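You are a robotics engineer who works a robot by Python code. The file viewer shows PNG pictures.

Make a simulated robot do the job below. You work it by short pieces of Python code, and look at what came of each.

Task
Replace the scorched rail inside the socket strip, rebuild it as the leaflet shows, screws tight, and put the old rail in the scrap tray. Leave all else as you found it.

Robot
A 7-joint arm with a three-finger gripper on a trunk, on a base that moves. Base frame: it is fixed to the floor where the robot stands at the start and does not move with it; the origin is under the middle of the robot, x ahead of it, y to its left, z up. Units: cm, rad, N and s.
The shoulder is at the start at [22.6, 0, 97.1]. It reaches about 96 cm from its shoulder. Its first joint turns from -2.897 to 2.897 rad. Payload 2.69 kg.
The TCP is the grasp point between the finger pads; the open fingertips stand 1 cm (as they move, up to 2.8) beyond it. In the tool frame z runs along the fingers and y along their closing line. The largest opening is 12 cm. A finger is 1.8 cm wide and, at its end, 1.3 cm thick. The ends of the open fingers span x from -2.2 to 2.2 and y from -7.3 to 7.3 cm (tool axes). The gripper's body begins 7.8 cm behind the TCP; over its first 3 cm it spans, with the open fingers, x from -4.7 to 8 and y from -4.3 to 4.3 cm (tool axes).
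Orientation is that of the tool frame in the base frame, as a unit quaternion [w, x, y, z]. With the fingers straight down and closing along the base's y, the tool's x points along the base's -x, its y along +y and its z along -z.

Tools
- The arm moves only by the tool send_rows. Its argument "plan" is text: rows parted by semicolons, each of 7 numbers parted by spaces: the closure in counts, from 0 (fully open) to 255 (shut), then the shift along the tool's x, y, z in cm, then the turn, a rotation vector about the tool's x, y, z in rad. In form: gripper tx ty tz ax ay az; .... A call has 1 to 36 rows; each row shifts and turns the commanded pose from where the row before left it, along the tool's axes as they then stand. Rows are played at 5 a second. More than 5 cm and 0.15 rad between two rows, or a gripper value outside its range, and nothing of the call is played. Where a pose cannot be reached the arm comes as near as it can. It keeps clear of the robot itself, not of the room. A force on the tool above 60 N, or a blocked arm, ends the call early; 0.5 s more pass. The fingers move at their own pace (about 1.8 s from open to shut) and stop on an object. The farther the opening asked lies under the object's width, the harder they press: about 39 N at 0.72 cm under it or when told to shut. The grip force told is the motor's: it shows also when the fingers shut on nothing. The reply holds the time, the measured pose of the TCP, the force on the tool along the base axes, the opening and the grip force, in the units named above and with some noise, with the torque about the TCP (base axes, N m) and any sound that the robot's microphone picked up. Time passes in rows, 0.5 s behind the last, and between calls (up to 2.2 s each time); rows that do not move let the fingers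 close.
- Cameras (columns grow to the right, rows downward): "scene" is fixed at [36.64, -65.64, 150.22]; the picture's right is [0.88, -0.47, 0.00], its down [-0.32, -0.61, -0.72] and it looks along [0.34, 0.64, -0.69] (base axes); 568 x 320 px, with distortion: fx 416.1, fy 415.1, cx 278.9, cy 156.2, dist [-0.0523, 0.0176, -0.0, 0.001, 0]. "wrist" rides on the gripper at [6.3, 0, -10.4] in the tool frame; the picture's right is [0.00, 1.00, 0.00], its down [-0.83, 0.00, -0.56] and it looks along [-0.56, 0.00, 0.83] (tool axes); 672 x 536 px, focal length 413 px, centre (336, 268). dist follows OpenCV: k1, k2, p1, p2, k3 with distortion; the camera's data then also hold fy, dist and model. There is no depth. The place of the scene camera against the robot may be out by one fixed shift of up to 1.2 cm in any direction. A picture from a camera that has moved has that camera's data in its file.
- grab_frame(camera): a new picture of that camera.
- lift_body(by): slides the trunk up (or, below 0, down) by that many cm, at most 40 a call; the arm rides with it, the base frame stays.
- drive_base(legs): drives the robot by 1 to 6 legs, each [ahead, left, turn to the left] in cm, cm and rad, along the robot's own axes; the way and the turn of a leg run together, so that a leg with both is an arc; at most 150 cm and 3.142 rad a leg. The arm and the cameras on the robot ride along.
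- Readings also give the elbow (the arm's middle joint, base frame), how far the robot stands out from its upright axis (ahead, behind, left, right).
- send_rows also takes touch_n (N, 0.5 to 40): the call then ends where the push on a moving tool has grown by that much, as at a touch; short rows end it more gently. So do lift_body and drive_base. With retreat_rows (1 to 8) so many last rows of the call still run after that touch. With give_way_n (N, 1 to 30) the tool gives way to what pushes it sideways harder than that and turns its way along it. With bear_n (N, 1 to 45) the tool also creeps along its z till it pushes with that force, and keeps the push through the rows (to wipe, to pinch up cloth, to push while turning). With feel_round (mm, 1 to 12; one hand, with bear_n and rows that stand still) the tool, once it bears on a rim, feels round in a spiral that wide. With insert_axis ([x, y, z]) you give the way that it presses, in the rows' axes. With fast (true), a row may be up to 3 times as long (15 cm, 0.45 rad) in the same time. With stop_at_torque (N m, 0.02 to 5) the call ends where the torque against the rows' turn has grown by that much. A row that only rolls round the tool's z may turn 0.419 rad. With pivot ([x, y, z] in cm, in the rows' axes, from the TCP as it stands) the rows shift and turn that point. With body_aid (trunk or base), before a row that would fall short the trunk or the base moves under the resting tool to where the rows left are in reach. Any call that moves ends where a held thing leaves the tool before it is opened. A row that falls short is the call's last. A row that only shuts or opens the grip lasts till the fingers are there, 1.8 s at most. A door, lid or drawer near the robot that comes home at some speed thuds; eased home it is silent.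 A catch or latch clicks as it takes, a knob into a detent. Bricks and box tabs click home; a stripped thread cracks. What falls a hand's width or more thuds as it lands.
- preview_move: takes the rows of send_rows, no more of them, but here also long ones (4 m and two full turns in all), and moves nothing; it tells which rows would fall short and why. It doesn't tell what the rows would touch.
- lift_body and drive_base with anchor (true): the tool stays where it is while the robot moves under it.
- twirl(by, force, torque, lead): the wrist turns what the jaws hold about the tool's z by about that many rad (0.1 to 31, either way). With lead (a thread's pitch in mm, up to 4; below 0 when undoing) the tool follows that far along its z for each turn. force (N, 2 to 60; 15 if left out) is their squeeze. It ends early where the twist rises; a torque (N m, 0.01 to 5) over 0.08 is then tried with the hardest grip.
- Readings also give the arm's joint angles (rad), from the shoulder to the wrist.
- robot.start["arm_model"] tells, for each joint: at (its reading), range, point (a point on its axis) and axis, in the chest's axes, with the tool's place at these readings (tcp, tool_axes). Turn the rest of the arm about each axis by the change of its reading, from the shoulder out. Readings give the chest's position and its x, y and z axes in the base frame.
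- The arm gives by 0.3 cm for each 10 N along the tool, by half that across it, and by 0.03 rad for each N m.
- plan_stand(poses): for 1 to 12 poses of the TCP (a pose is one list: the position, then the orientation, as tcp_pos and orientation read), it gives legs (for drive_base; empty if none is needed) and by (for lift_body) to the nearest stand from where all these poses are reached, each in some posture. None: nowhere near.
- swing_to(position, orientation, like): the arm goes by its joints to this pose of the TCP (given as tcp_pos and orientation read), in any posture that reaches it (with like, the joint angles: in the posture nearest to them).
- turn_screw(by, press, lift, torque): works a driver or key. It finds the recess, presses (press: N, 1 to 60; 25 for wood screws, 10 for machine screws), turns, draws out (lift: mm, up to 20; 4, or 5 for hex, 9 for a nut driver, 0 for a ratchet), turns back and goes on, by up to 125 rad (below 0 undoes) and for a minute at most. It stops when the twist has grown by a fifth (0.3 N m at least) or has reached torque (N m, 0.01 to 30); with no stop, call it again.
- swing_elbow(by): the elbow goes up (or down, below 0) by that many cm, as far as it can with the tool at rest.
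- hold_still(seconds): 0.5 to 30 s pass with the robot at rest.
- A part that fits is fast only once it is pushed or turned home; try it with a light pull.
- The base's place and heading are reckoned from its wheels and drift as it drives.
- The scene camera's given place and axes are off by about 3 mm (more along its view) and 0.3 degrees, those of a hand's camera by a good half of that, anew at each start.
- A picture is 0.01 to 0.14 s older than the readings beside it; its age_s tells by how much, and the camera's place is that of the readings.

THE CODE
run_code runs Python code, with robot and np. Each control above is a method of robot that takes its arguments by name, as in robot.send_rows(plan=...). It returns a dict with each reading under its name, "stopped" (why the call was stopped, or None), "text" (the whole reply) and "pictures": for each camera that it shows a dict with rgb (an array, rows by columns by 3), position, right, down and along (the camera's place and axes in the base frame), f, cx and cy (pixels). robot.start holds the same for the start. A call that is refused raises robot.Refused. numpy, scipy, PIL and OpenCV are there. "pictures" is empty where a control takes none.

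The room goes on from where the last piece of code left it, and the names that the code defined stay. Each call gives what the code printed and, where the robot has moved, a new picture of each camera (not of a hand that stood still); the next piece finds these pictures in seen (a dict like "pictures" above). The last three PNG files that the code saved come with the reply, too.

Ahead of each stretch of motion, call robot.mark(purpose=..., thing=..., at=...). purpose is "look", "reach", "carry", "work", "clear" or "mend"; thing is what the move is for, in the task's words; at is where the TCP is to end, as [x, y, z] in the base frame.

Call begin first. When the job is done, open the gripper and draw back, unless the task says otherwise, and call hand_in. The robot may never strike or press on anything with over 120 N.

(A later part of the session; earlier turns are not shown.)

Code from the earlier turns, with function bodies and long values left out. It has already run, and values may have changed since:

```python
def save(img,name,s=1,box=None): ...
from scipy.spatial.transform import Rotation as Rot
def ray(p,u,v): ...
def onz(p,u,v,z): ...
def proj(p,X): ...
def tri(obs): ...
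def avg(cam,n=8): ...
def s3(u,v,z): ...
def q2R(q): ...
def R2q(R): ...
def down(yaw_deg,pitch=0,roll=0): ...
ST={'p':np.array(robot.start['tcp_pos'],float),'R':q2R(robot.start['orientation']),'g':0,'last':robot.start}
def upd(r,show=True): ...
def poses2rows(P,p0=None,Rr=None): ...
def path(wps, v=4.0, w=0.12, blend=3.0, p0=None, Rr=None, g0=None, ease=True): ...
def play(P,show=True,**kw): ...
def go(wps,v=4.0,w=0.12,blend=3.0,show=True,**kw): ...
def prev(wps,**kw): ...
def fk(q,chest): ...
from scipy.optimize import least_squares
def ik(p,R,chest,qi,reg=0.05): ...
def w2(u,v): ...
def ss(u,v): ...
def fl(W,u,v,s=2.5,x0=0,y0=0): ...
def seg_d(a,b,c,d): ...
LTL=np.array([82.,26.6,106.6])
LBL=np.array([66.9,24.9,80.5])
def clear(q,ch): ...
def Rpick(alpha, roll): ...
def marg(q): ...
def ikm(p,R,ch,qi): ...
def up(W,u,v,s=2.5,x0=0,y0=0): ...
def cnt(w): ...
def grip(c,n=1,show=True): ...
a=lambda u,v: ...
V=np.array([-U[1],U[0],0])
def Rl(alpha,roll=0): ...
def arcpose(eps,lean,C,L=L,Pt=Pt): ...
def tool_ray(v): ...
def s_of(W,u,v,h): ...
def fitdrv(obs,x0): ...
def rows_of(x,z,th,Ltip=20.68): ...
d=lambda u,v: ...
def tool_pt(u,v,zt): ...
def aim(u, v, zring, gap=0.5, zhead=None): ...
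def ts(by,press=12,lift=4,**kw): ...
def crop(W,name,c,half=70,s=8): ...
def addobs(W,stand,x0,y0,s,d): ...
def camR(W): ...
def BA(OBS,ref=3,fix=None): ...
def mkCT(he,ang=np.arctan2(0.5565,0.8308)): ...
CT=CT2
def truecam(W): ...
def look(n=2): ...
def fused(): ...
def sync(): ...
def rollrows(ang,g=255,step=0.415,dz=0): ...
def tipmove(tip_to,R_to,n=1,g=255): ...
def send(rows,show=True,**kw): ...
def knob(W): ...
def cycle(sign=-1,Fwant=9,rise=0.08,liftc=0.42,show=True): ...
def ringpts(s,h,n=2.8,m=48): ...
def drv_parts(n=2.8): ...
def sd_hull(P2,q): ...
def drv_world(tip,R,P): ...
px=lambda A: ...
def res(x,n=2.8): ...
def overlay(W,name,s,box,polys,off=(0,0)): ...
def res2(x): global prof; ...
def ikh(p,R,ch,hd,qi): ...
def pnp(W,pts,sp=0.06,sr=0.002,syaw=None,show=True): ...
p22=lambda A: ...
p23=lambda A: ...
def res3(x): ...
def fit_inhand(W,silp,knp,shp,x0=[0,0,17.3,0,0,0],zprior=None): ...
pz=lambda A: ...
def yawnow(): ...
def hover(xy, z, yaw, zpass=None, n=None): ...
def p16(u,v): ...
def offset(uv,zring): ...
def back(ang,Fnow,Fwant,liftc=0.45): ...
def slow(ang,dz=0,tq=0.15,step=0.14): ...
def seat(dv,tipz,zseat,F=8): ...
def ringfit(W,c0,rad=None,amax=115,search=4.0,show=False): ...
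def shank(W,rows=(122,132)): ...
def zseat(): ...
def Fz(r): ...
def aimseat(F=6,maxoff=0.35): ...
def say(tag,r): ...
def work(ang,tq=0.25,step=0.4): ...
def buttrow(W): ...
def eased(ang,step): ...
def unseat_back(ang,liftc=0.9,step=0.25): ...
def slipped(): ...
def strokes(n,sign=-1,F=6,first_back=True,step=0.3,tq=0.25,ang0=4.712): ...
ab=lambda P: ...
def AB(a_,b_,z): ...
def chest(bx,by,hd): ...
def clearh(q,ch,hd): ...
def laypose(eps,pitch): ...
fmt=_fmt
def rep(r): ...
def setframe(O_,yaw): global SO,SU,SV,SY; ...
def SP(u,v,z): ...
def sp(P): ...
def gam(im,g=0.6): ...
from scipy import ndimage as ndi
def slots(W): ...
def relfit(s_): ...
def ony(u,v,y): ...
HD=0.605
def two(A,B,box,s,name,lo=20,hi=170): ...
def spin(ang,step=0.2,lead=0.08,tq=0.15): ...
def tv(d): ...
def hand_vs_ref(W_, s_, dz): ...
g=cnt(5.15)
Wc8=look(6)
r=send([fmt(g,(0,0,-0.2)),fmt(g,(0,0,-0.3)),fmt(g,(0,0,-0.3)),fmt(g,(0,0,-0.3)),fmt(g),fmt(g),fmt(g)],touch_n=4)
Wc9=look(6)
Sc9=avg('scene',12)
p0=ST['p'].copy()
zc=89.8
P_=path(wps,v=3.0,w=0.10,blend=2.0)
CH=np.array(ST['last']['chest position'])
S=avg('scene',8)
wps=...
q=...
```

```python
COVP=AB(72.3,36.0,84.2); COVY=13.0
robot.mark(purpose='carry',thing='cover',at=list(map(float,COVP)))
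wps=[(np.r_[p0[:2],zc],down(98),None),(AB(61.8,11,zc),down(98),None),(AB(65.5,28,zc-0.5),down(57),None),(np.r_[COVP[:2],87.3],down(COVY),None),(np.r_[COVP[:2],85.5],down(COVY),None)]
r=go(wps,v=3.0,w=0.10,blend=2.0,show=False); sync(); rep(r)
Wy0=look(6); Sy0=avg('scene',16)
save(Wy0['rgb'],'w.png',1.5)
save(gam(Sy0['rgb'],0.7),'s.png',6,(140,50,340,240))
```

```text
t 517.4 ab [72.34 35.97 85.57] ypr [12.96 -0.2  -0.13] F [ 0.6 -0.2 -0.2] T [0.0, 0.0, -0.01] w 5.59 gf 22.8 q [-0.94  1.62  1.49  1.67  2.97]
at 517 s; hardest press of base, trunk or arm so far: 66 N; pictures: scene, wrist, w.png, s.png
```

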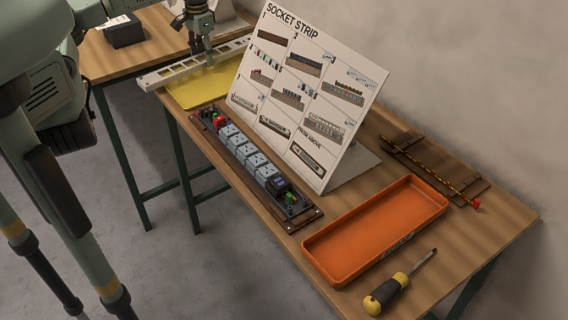

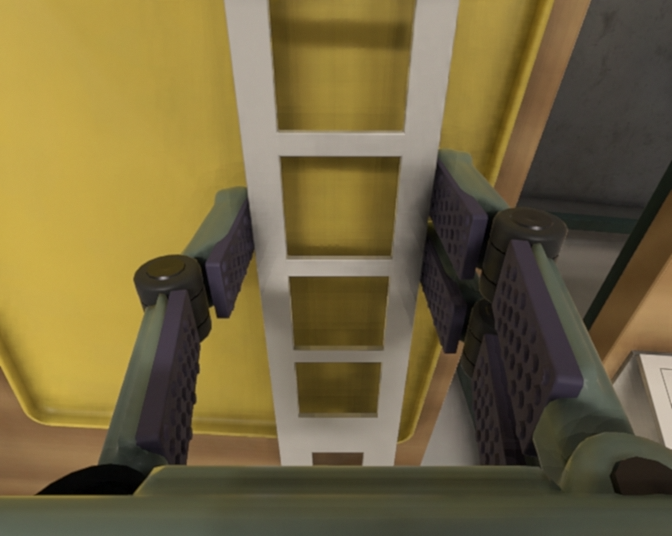

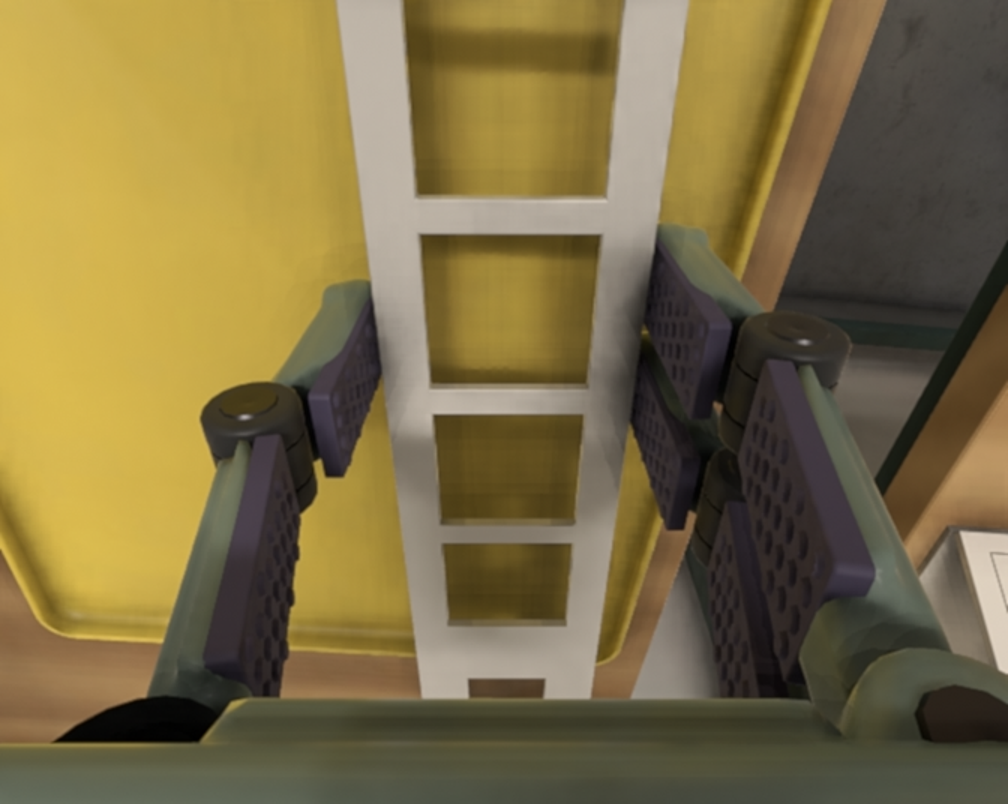

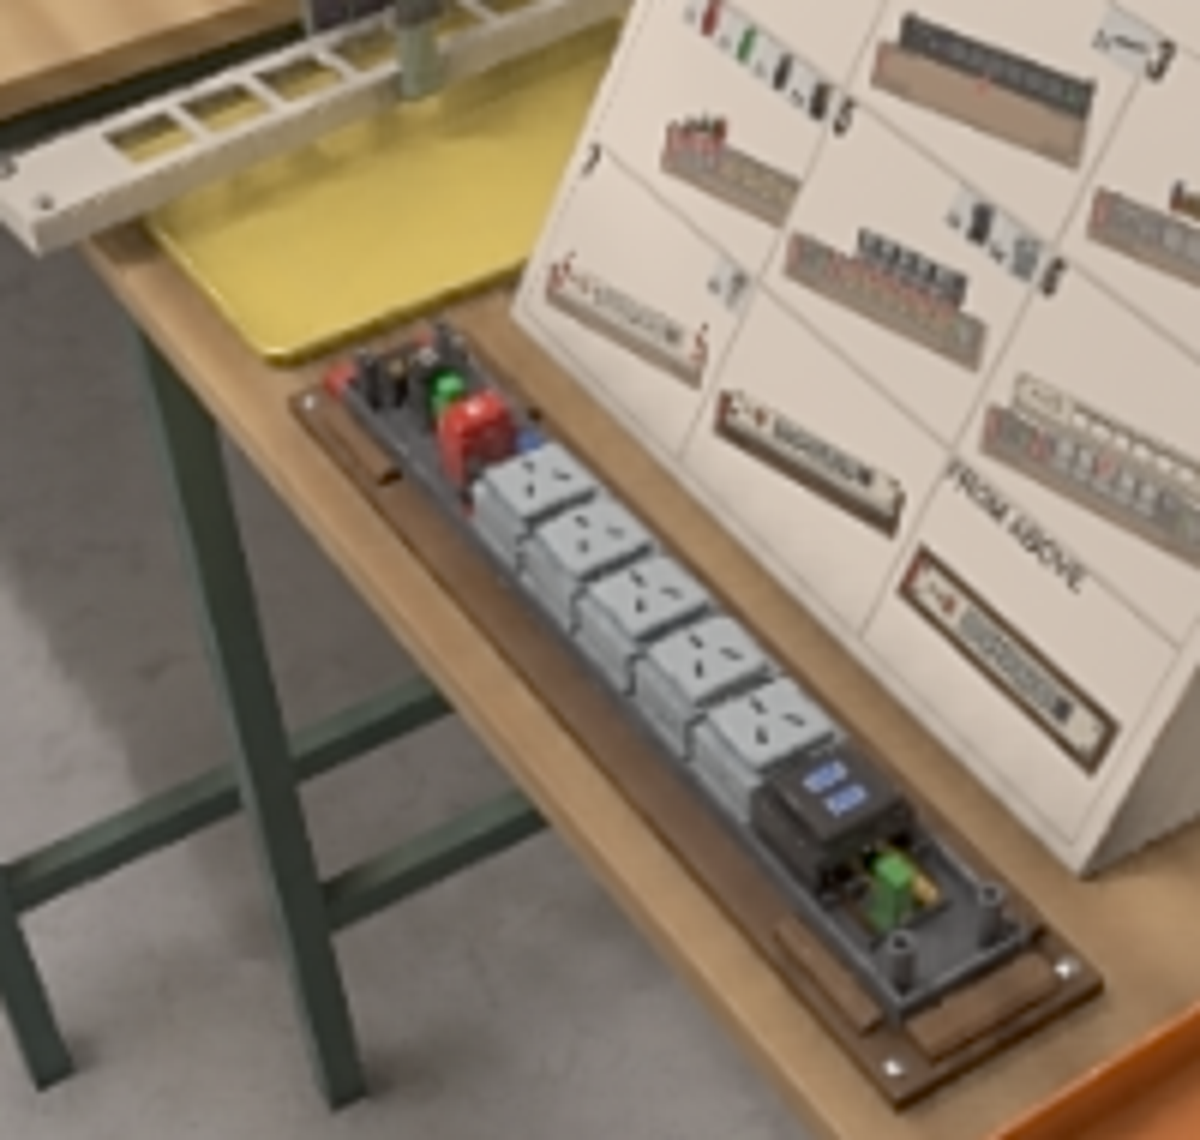

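```python
for uv in [(600,662),(615,656),(630,620),(415,657),(60,636),(40,622),(826,10),(740,280)]: print(uv,ab(onz(*up(Wy0,*uv,1.5),81.0)))
print([ab(ST['p']+ST['R'].apply([-15.8,y_+0.1,3.2])) for y_ in (-2.8,2.8)])
```

```text
(600, 662) [88.14 41.28 81.  ]
(615, 656) [87.68 41.8  81.  ]
(630, 620) [85.38 41.91 81.  ]
(415, 657) [88.57 33.85 81.  ]
(60, 636) [88.63 20.08 81.  ]
(40, 622) [87.82 19.58 81.  ]
(826, 10) [65.76 41.7  81.  ]
(740, 280) [71.61 41.78 81.  ]
[array([88.34, 34.83, 82.43]), array([87.79, 40.41, 82.42])]
at 517 s; hardest press of base, trunk or arm so far: 66 N; pictures: none, as the robot has not moved
```

```python
g=ST['g']
pa=ST['p']-0.6*V; pa[2]=84.8
r=send(poses2rows([(pa,down(COVY),g)])+[fmt(g,(0,0,0.2))]*6,touch_n=2.5)
r=robot.hold_still(seconds=0.6); print(r['mean force'],r['torque'],r['tcp_pos'])
Wy1=look(6); Sy1=avg('scene',8)
save(gam(Sy1['rgb'],0.7),'s.png',8,(125,15,265,115))
```

```text
t 519.3 ab [72.37 35.35 84.32] ypr [13.06  0.04  0.23] F [-0.9  0.4  0.2] T [-0.02, 0.02, 0.0] w 5.59 gf 22.4 q [-0.94  1.61  1.52  1.65  2.95] stopped in row 6: the force on the tool changed by as much as was asked; the commanded pose now lies on the row's line, as far along as the tool got
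[0.41, 0.12, -0.01] [0.01, -0.14, -0.02] [67.27, 44.3, 84.35]
at 520 s; hardest press of base, trunk or arm so far: 66 N; pictures: scene, wrist, s.png
```

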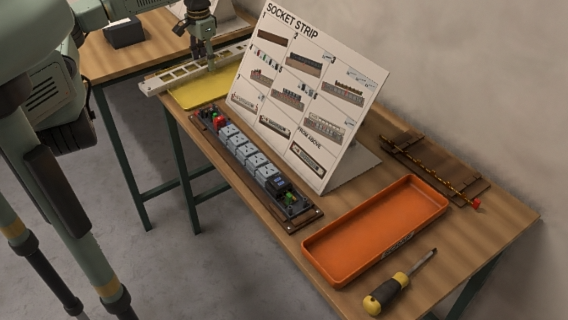

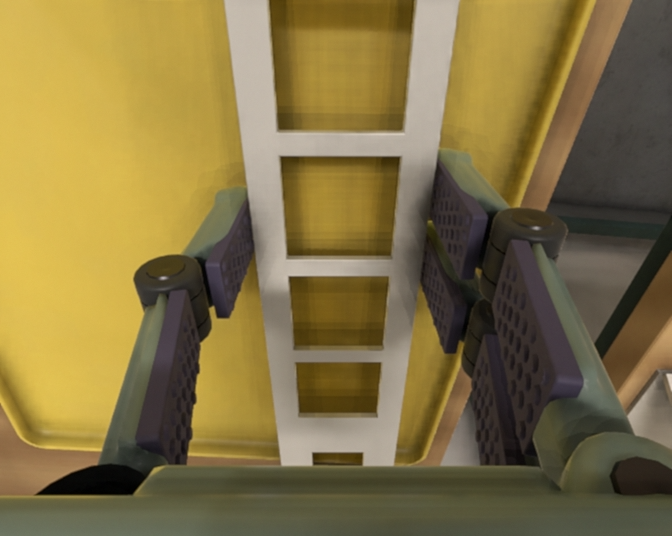

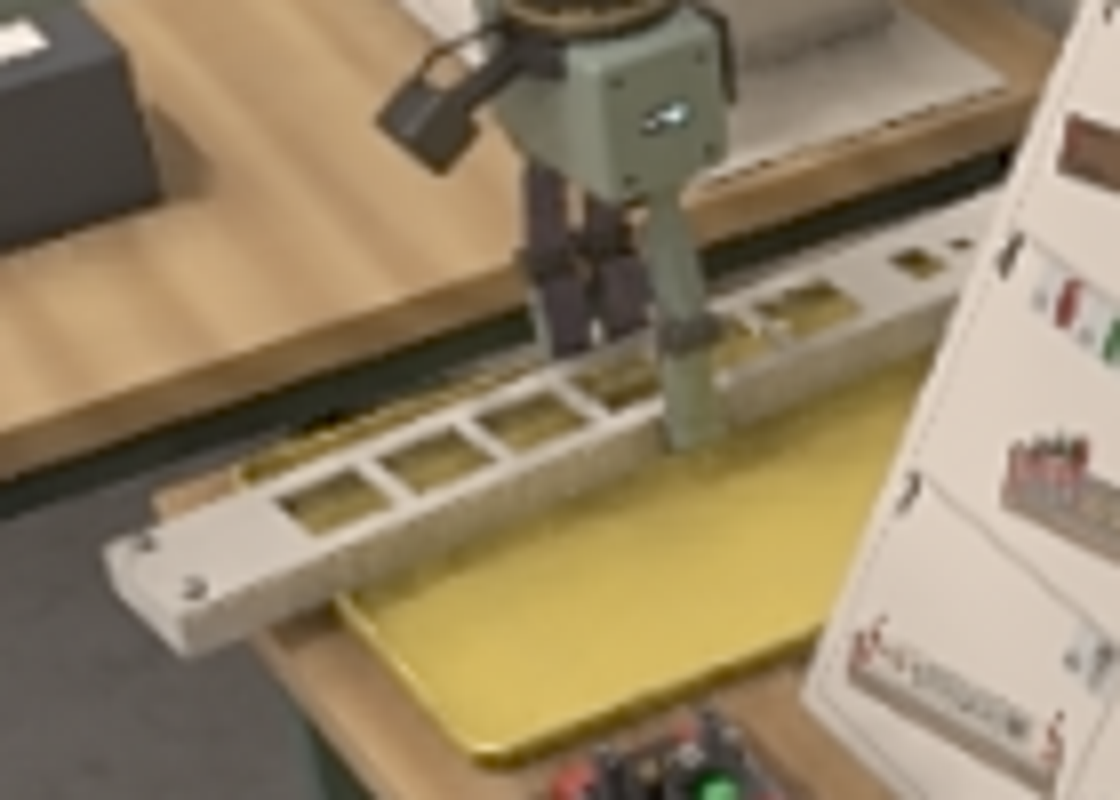

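```python
robot.mark(purpose='clear',thing='cover',at=list(map(float,ST['p']+[0,0,4])))
send([fmt(g,(0,0,0.06)),fmt(cnt(6.8))],show=False); ST['g']=cnt(6.8)
COV_SET=(ST['p'].copy(),ST['R']); Wy2=look(6)
pg=SP(0.1,-13.8,89.5)
robot.mark(purpose='reach',thing='USB module',at=list(map(float,SP(0.1,-13.6,85.5))))
p0=ST['p'].copy()
wps=[(np.r_[p0[:2],89.5],down(COVY+3),None),(AB(63.5,16,91),down(62),None),(SP(0.1,-6,91),down(98),cnt(6)),(pg,down(98),cnt(6))]
r=go(wps,v=4.5,w=0.14,blend=3.0,show=False); sync(); rep(r)
Wm0=look(8); Sm0=avg('scene',12)
save(gam(Wm0['rgb'],0.7),'w.png',2)
save(gam(Wm0['rgb'],0.6),'a.png',4,(220,40,460,330))
```

```text
t 524.4 ab [ 61.99 -20.2   89.4 ] ypr [97.75 -0.29 -0.24] F [0.2 0.5 1.2] T [0.04, -0.01, -0.04] w 6.01 gf 0.0 q [-0.09  1.89  2.13  1.48  0.01]
at 524 s; hardest press of base, trunk or arm so far: 66 N; pictures: scene, wrist, w.png, a.png
```

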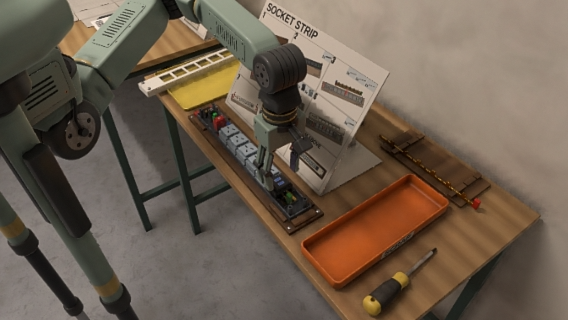

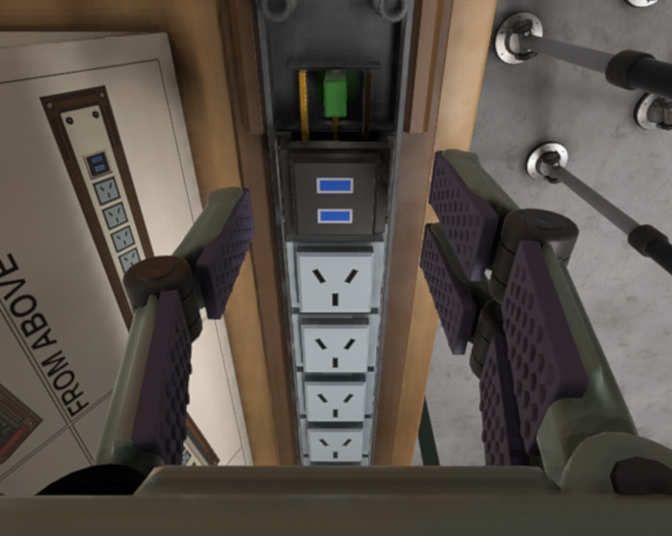

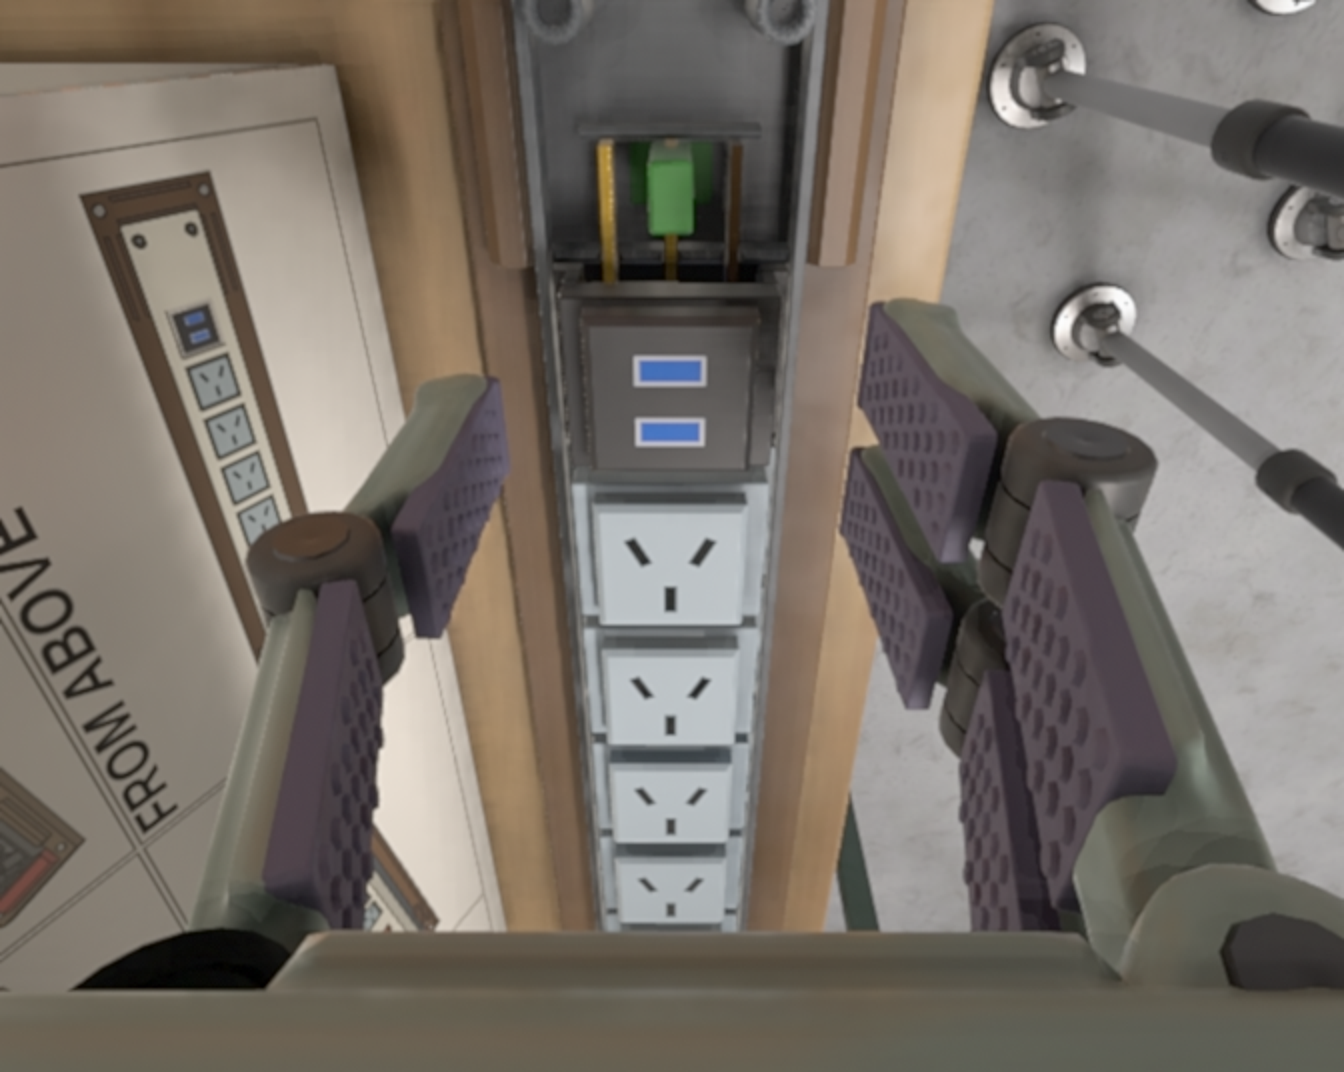

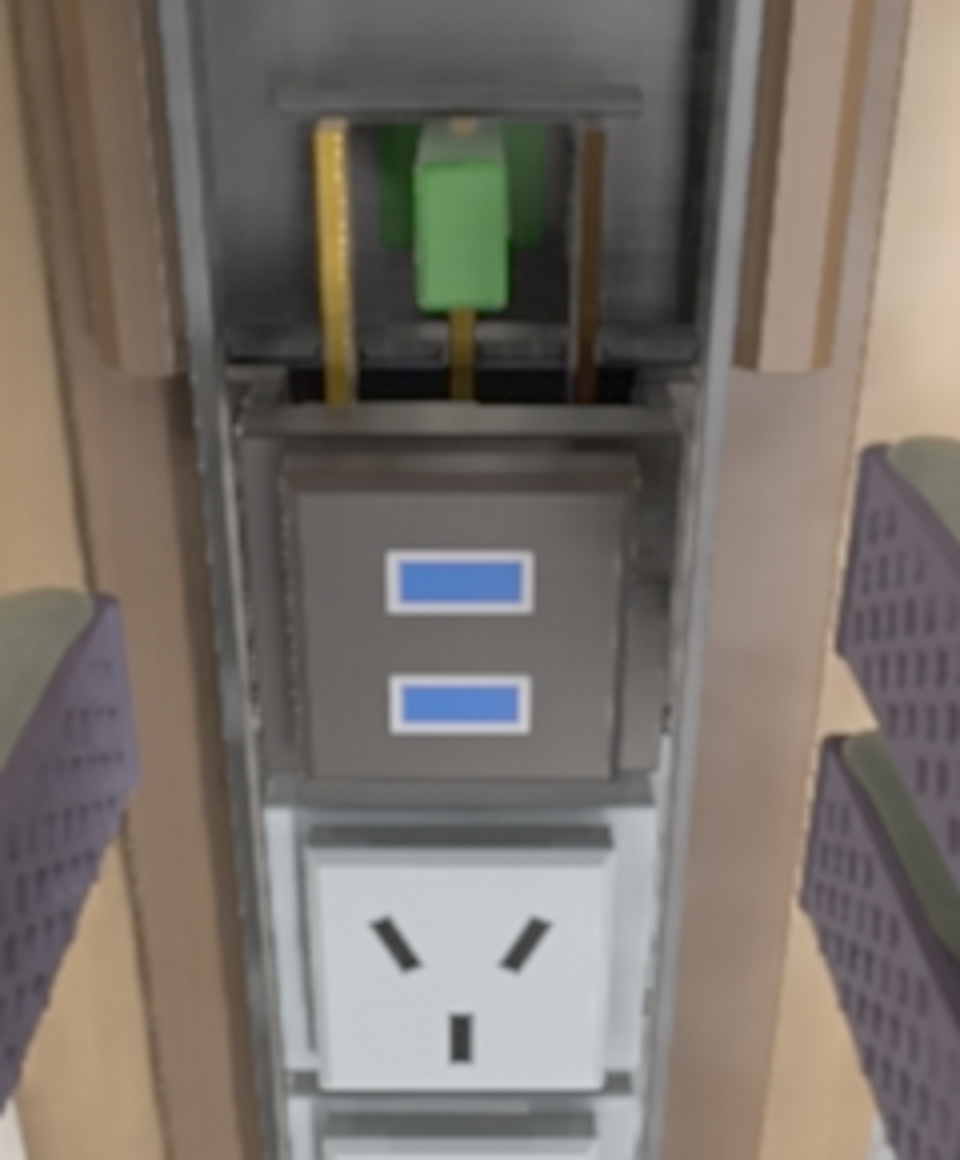

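```python
def m4(W_,pts,z,s=4,x0=220,y0=40):
    for uv in pts: print(uv,z,np.round(sp(onz(*up(W_,*uv,s,x0,y0),z)),2))
m4(Wm0,[(300,490),(622,490),(316,778),(612,778),(460,581),(460,704),(318,866),(600,866),(460,1038),(330,1088),(600,1088)],84.32)
m4(Wm0,[(245,435),(675,435),(268,810),(652,810),(287,1070),(636,1070)],83.8)
m4(Wm0,[(163,10),(190,10),(737,10),(762,10),(250,1000),(672,1000)],82.3)
m4(Wm0,[(332,120),(592,125),(340,400),(585,400),(462,400)],82.3)
m4(Wm0,[(418,165),(506,165),(420,308),(506,308)],83.4)
s_=slots(Wm0); print(np.round([sp(onz(Wm0,u,v,84.32)) for u,v in s_],2))
save(gam(Sm0['rgb'],0.6),'s.png',10,(185,95,330,235))
```

```text
(300, 490) 84.32 [  1.69 -14.72  84.32]
(622, 490) 84.32 [ -1.39 -14.72  84.32]
(316, 778) 84.32 [  1.7  -11.56  84.32]
(612, 778) 84.32 [ -1.45 -11.56  84.32]
(460, 581) 84.32 [  0.16 -13.79  84.32]
(460, 704) 84.32 [  0.16 -12.43  84.32]
(318, 866) 84.32 [  1.74 -10.44  84.32]
(600, 866) 84.32 [ -1.37 -10.45  84.32]
(460, 1038) 84.32 [ 0.18 -8.03 84.32]
(330, 1088) 84.32 [ 1.76 -7.25 84.32]
(600, 1088) 84.32 [-1.52 -7.26 84.32]
(245, 435) 83.8 [  2.25 -15.08  83.8 ]
(675, 435) 83.8 [ -1.93 -15.08  83.8 ]
(268, 810) 83.8 [  2.32 -10.85  83.8 ]
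(652, 810) 83.8 [ -1.97 -10.86  83.8 ]
(287, 1070) 83.8 [ 2.34 -7.1  83.8 ]
(636, 1070) 83.8 [-2.   -7.11 83.8 ]
(163, 10) 82.3 [  2.92 -18.58  82.3 ]
(190, 10) 82.3 [  2.66 -18.58  82.3 ]
(737, 10) 82.3 [ -2.41 -18.57  82.3 ]
(762, 10) 82.3 [ -2.64 -18.57  82.3 ]
(250, 1000) 82.3 [ 2.97 -7.06 82.3 ]
(672, 1000) 82.3 [-2.6  -7.06 82.3 ]
(332, 120) 82.3 [  1.39 -17.64  82.3 ]
(592, 125) 82.3 [ -1.11 -17.6   82.3 ]
(340, 400) 82.3 [  1.43 -14.96  82.3 ]
(585, 400) 82.3 [ -1.14 -14.96  82.3 ]
(462, 400) 82.3 [  0.15 -14.96  82.3 ]
(418, 165) 83.4 [  0.54 -17.43  83.4 ]
(506, 165) 83.4 [ -0.26 -17.43  83.4 ]
(420, 308) 83.4 [  0.54 -16.17  83.4 ]
(506, 308) 83.4 [ -0.28 -16.17  83.4 ]
[[ -0.51 -16.67  84.32]
 [  1.6  -15.74  84.32]
 [ -1.78 -13.71  84.32]
 [  0.91  -9.39  84.32]
 [ -0.57  -9.39  84.32]
 [  0.17  -8.02  84.32]
 [  0.91  -5.11  84.32]
 [ -0.56  -5.12  84.32]
 [  0.92  -0.84  84.32]
 [ -0.55  -0.84  84.32]]
at 524 s; hardest press of base, trunk or arm so far: 66 N; pictures: s.png
```

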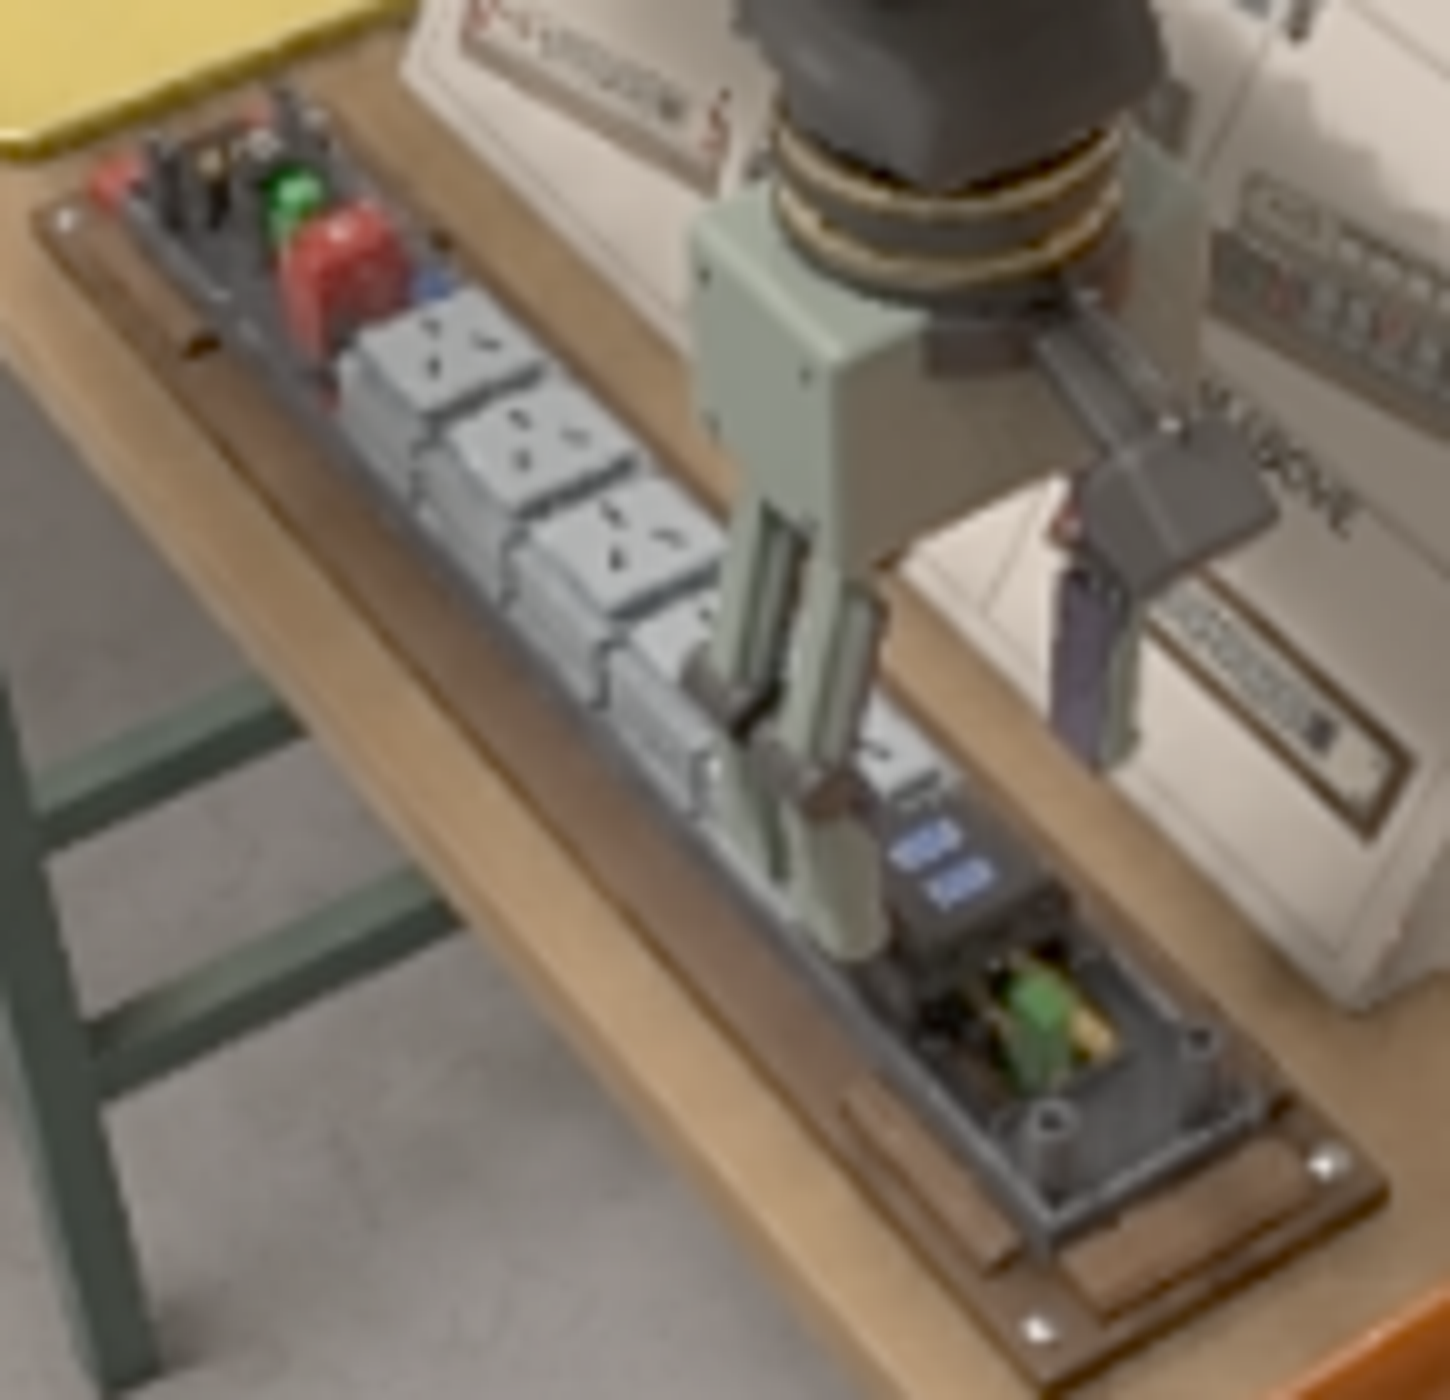

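```python
ZF=84.5
def blobs(W,kind):
    im=W['rgb']; 
    if kind=='usb':
        d=(im[:,:,2]-im[:,:,0])/(im.mean(2)+10); m=d>0.55; wimg=np.clip(d,0,0.9)
    else:
        g=im.mean(2); bg=ndi.median_filter(g,size=31); d=np.clip((bg-g)/(bg+1),0,1); m=d>0.38; wimg=np.clip(d,0,0.55)
    lab,n=ndi.label(m); out=[]
    for i,sl in enumerate(ndi.find_objects(lab),1):
        h,w=sl[0].stop-sl[0].start,sl[1].stop-sl[1].start
        if h<3 or w<3 or h>60 or w>70: continue
        s2=(slice(max(sl[0].start-3,0),sl[0].stop+3),slice(max(sl[1].start-3,0),sl[1].stop+3))
        mm=lab[s2]==i
        if mm.sum()<20: continue
        ww=wimg[s2]*ndi.binary_dilation(mm,iterations=2); ww[ww<0.08]=0; c=ndi.center_of_mass(ww)
        out.append((c[1]+s2[1].start,c[0]+s2[0].start))
    return np.array(out)
b_=blobs(Wm0,'usb'); print([np.round(sp(onz(Wm0,u,v,ZF)),2) for u,v in b_])
b_=blobs(Wm0,'soc'); print([np.round(sp(onz(Wm0,u,v,ZF)),2) for u,v in b_ if 300<u<370 and v>250])
m4(Wm0,[(300,490),(622,490),(316,778),(612,778),(318,866),(600,866),(330,1088),(600,1088)],ZF)
```

```text
[array([  0.16, -13.86,  84.5 ]), array([  0.17, -12.53,  84.5 ])]
[array([ 0.9 , -9.52, 84.5 ]), array([-0.56, -9.51, 84.5 ]), array([ 0.17, -8.17, 84.5 ]), array([ 0.9 , -5.29, 84.5 ]), array([-0.55, -5.29, 84.5 ]), array([ 0.18, -3.95, 84.5 ]), array([-1.68, -3.47, 84.5 ]), array([ 0.17, -2.77, 84.5 ]), array([ 0.91, -1.07, 84.5 ]), array([-0.54, -1.06, 84.5 ]), array([ 0.18,  0.29, 84.5 ]), array([ 0.19,  1.44, 84.5 ]), array([ 0.91,  3.18, 84.5 ]), array([-0.53,  3.18, 84.5 ]), array([ 0.19,  4.51, 84.5 ])]
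(300, 490) 84.5 [  1.67 -14.78  84.5 ]
(622, 490) 84.5 [ -1.38 -14.78  84.5 ]
(316, 778) 84.5 [  1.68 -11.66  84.5 ]
(612, 778) 84.5 [ -1.43 -11.66  84.5 ]
(318, 866) 84.5 [  1.72 -10.56  84.5 ]
(600, 866) 84.5 [ -1.36 -10.56  84.5 ]
(330, 1088) 84.5 [ 1.74 -7.41 84.5 ]
(600, 1088) 84.5 [-1.5  -7.41 84.5 ]
at 524 s; hardest press of base, trunk or arm so far: 66 N; pictures: none, as the robot has not moved
```

```python
TM={'soc':np.array([[0.535,-0.727,0],[0.535,0.727,0],[-0.81,0,0]]),'usb':np.array([[0.665,0,0],[-0.665,0,0]])}
def modfit(W,kind,guess,yaw0=0,fixz=False,tol=14,show=True,B=None):
    # module face centre (x,y,z) and turn about z, in the tool frame; the face is taken as level
    B=blobs(W,kind) if B is None else B; T=TM[kind]; x0=np.r_[guess,yaw0]
    Rl_=Rot.from_matrix(np.eye(3))
    def pts(x): return Rot.from_euler('z',x[3]).apply(T)+x[:3]
    pr=proj(CT,pts(x0)); best=None
    for b in B:
        off=b-pr[0]
        if np.linalg.norm(off)>tol*3: continue
        d=np.linalg.norm(B[None]-(pr+off)[:,None],axis=2); e=d.min(1).sum()+0.05*np.linalg.norm(off)
        if best is None or e<best[0]: best=(e,d.argmin(1))
    obs=B[best[1]]
    wz=30 if (fixz or kind=='usb') else 0.5
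    s=least_squares(lambda x: np.r_[(proj(CT,pts(x))-obs).ravel(),wz*(x[2]-guess[2])],x0)
    if show: print(kind,np.round(s.x[:3],3),'turn %.2f'%np.degrees(s.x[3]),'rms %.2f'%np.sqrt(np.mean(s.fun[:-1]**2)))
    return s.x
def intool(Pw): return ST['R'].inv().apply(Pw-ST['p'])
VM=np.array([-13.20,-8.97,-4.74,-0.51,3.72,7.95]); UM=0.17
xu=modfit(Wm0,'usb',intool(SP(UM,VM[0],ZF))); xs=modfit(Wm0,'soc',intool(SP(UM,VM[1],ZF)))
Pm=ST['p']+ST['R'].apply(xu[:3]); print(sp(Pm))
RY=down(97.85); HM=np.array([-0.25,0.10,1.05])     # where the module's face is to be in the tool frame
pg=Pm-RY.apply(HM); g=cnt(5.3)
robot.mark(purpose='reach',thing='USB module',at=list(map(float,pg)))
r=send(poses2rows([(pg+[0,0,2.6],RY,g),(pg+[0,0,1.4],RY,g),(pg+[0,0,0.5],RY,g),(pg,RY,g)]),touch_n=5); ST['g']=g
Wm1=look(6); xu=modfit(Wm1,'usb',HM); xs=modfit(Wm1,'soc',HM+[-4.23,0,0])
save(gam(Wm1['rgb'],0.7),'w.png',2)
```

```text
usb [-0.58 -0.07  4.9 ] turn 0.29 rms 0.01
soc [-4.77 -0.07  4.87] turn -0.11 rms 0.04
[  0.06 -13.19  84.5 ]
t 526.3 ab [ 62.11 -19.93  85.36] ypr [97.69  0.1   0.13] F [0.5 0.4 0.5] T [0.01, 0.0, -0.03] w 5.28 gf 0.0 q [-0.1   1.85  2.16  1.43 -0.  ] 
usb [-0.3   0.07  1.05] turn 0.11 rms 0.10
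soc [-4.42  0.07  0.89] turn -0.05 rms 0.01
at 526 s; hardest press of base, trunk or arm so far: 66 N; pictures: scene, wrist, w.png
```

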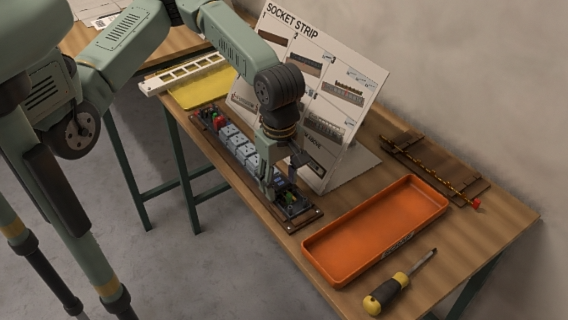

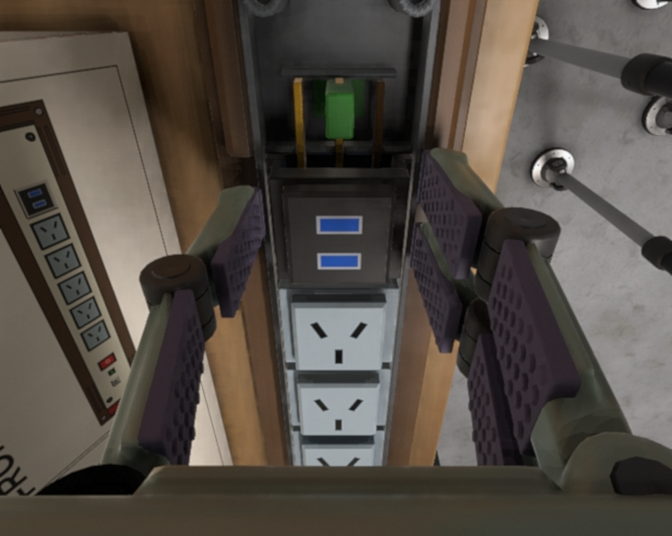

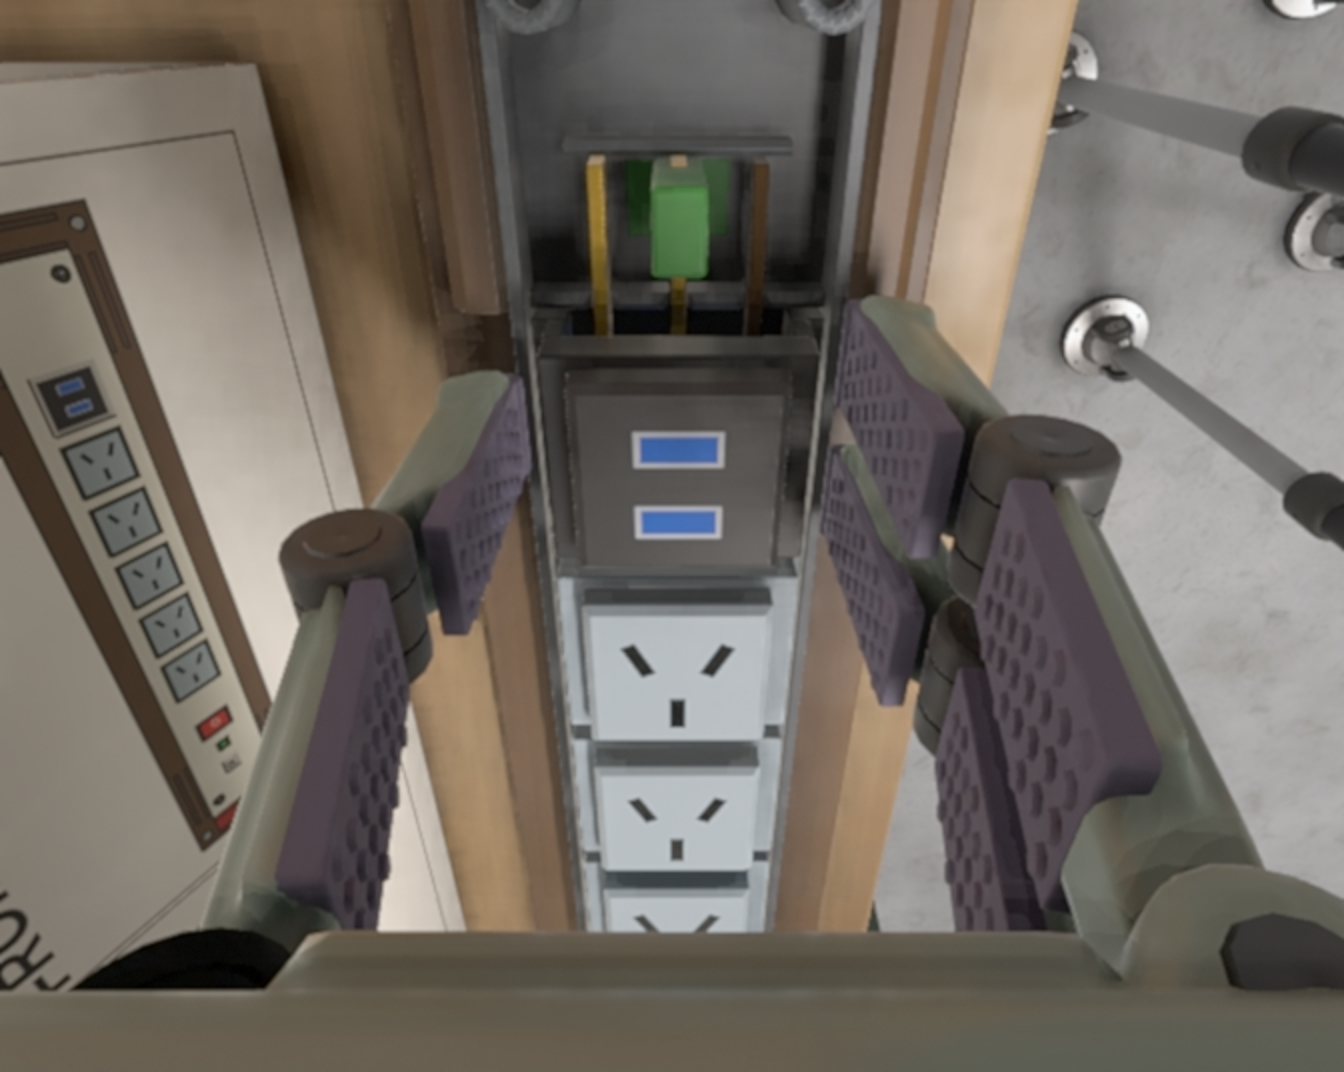

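```python
g=cnt(3.95)
r=send([fmt(cnt(5.3),(0,-0.02,-0.12)),fmt(g),fmt(g),fmt(g)]); ST['g']=g
Wm2=look(6); xs=modfit(Wm2,'soc',HM+[-4.23,0,0]); xu=modfit(Wm2,'usb',np.r_[HM[:2],xs[2]])
REF={0:dict(W=Wm2,p=ST['p'].copy(),R=ST['R'],x=xu,nb=xs)}
robot.mark(purpose='carry',thing='USB module',at=list(map(float,AB(84,25,85))))
r=send([fmt(g,(0,0,-0.15)),fmt(g,(0,0,-0.2)),fmt(g,(0,0,-0.25)),fmt(g),fmt(g),fmt(g)],touch_n=5)
Wm3=look(6); xs=modfit(Wm3,'soc',HM+[-4.23,0,0.5]); xu=modfit(Wm3,'usb',REF[0]['x'][:3])
two(Wm2,Wm3,(230,40,450,330),3.2,'a.png',0,200)
```

```text
t 527.6 ab [ 62.02 -19.77  85.61] ypr [98.23  0.11  0.08] F [-0.15  0.16 -0.12] T [0.0, 0.0, 0.0] w 4.39 gf 22.7 q [-0.1   1.85  2.16  1.43 -0.01] 
soc [-4.42  0.04  1.01] turn 0.43 rms 0.04
usb [-0.22  0.09  1.01] turn 0.62 rms 0.10
t 529.2 ab [ 62.04 -19.83  86.29] ypr [98.15  0.54  0.27] F [-0.34  0.06 -3.42] T [-0.33, 0.0, 0.0] w 4.39 gf 22.4 q [-0.1   1.85  2.16  1.43 -0.  ] 
soc [-4.5   0.05  1.13] turn 0.41 rms 0.07
usb [-0.23  0.09  1.01] turn 0.53 rms 0.06
at 529 s; hardest press of base, trunk or arm so far: 66 N; pictures: scene, wrist, a.png
```

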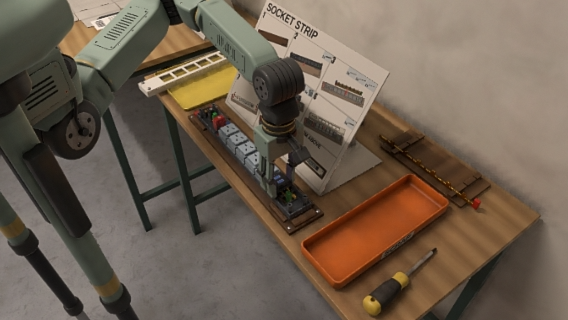

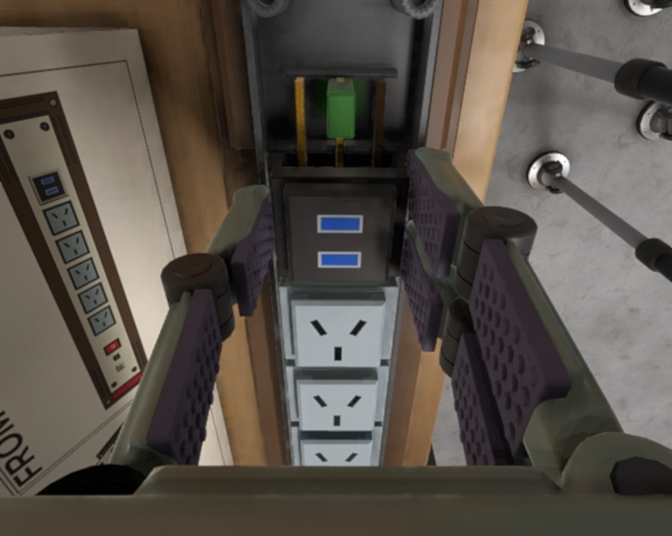

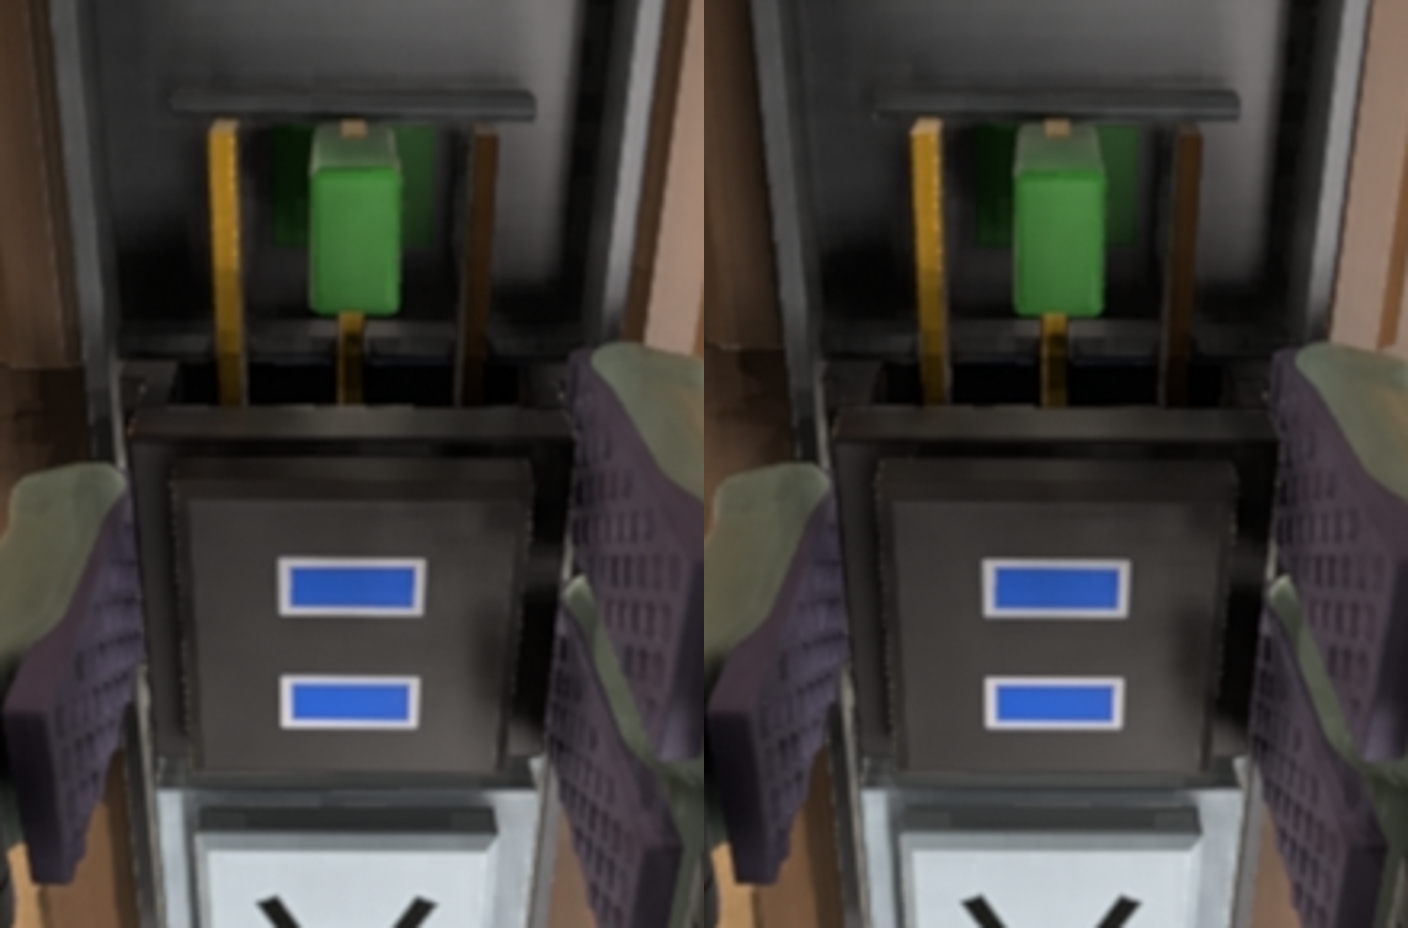

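```python
robot.mark(purpose='work',thing='USB module',at=list(map(float,REF[0]['p']+[0,0,1.0])))
r=send([fmt(g,(0,0,0.3)),fmt(g,(0,0,0.28)),fmt(g,(0,-0.12,0)),fmt(g,(0,-0.12,0)),fmt(g),fmt(g),fmt(g)],touch_n=12)
def state(kind='usb',nb=True,k=0):
    W_=look(4)
    if nb: modfit(W_,'soc',HM+[-4.23,0,0.2],fixz=False)
    modfit(W_,kind,REF[k]['x'][:3]); return W_
Wm4=state()
two(Wm2,Wm4,(200,0,480,330),2.5,'a.png',0,200)
```

```text
t 530.8 ab [ 62.16 -19.89  85.73] ypr [98.26 -0.38  0.41] F [-3.39 -1.13 -2.64] T [0.18, 0.11, 0.05] w 4.39 gf 22.0 q [-0.09  1.85  2.15  1.44 -0.  ] 
soc [-4.49  0.06  1.12] turn 0.38 rms 0.08
usb [-0.24  0.09  1.01] turn 0.49 rms 0.12
at 531 s; hardest press of base, trunk or arm so far: 66 N; pictures: scene, wrist, a.png
```

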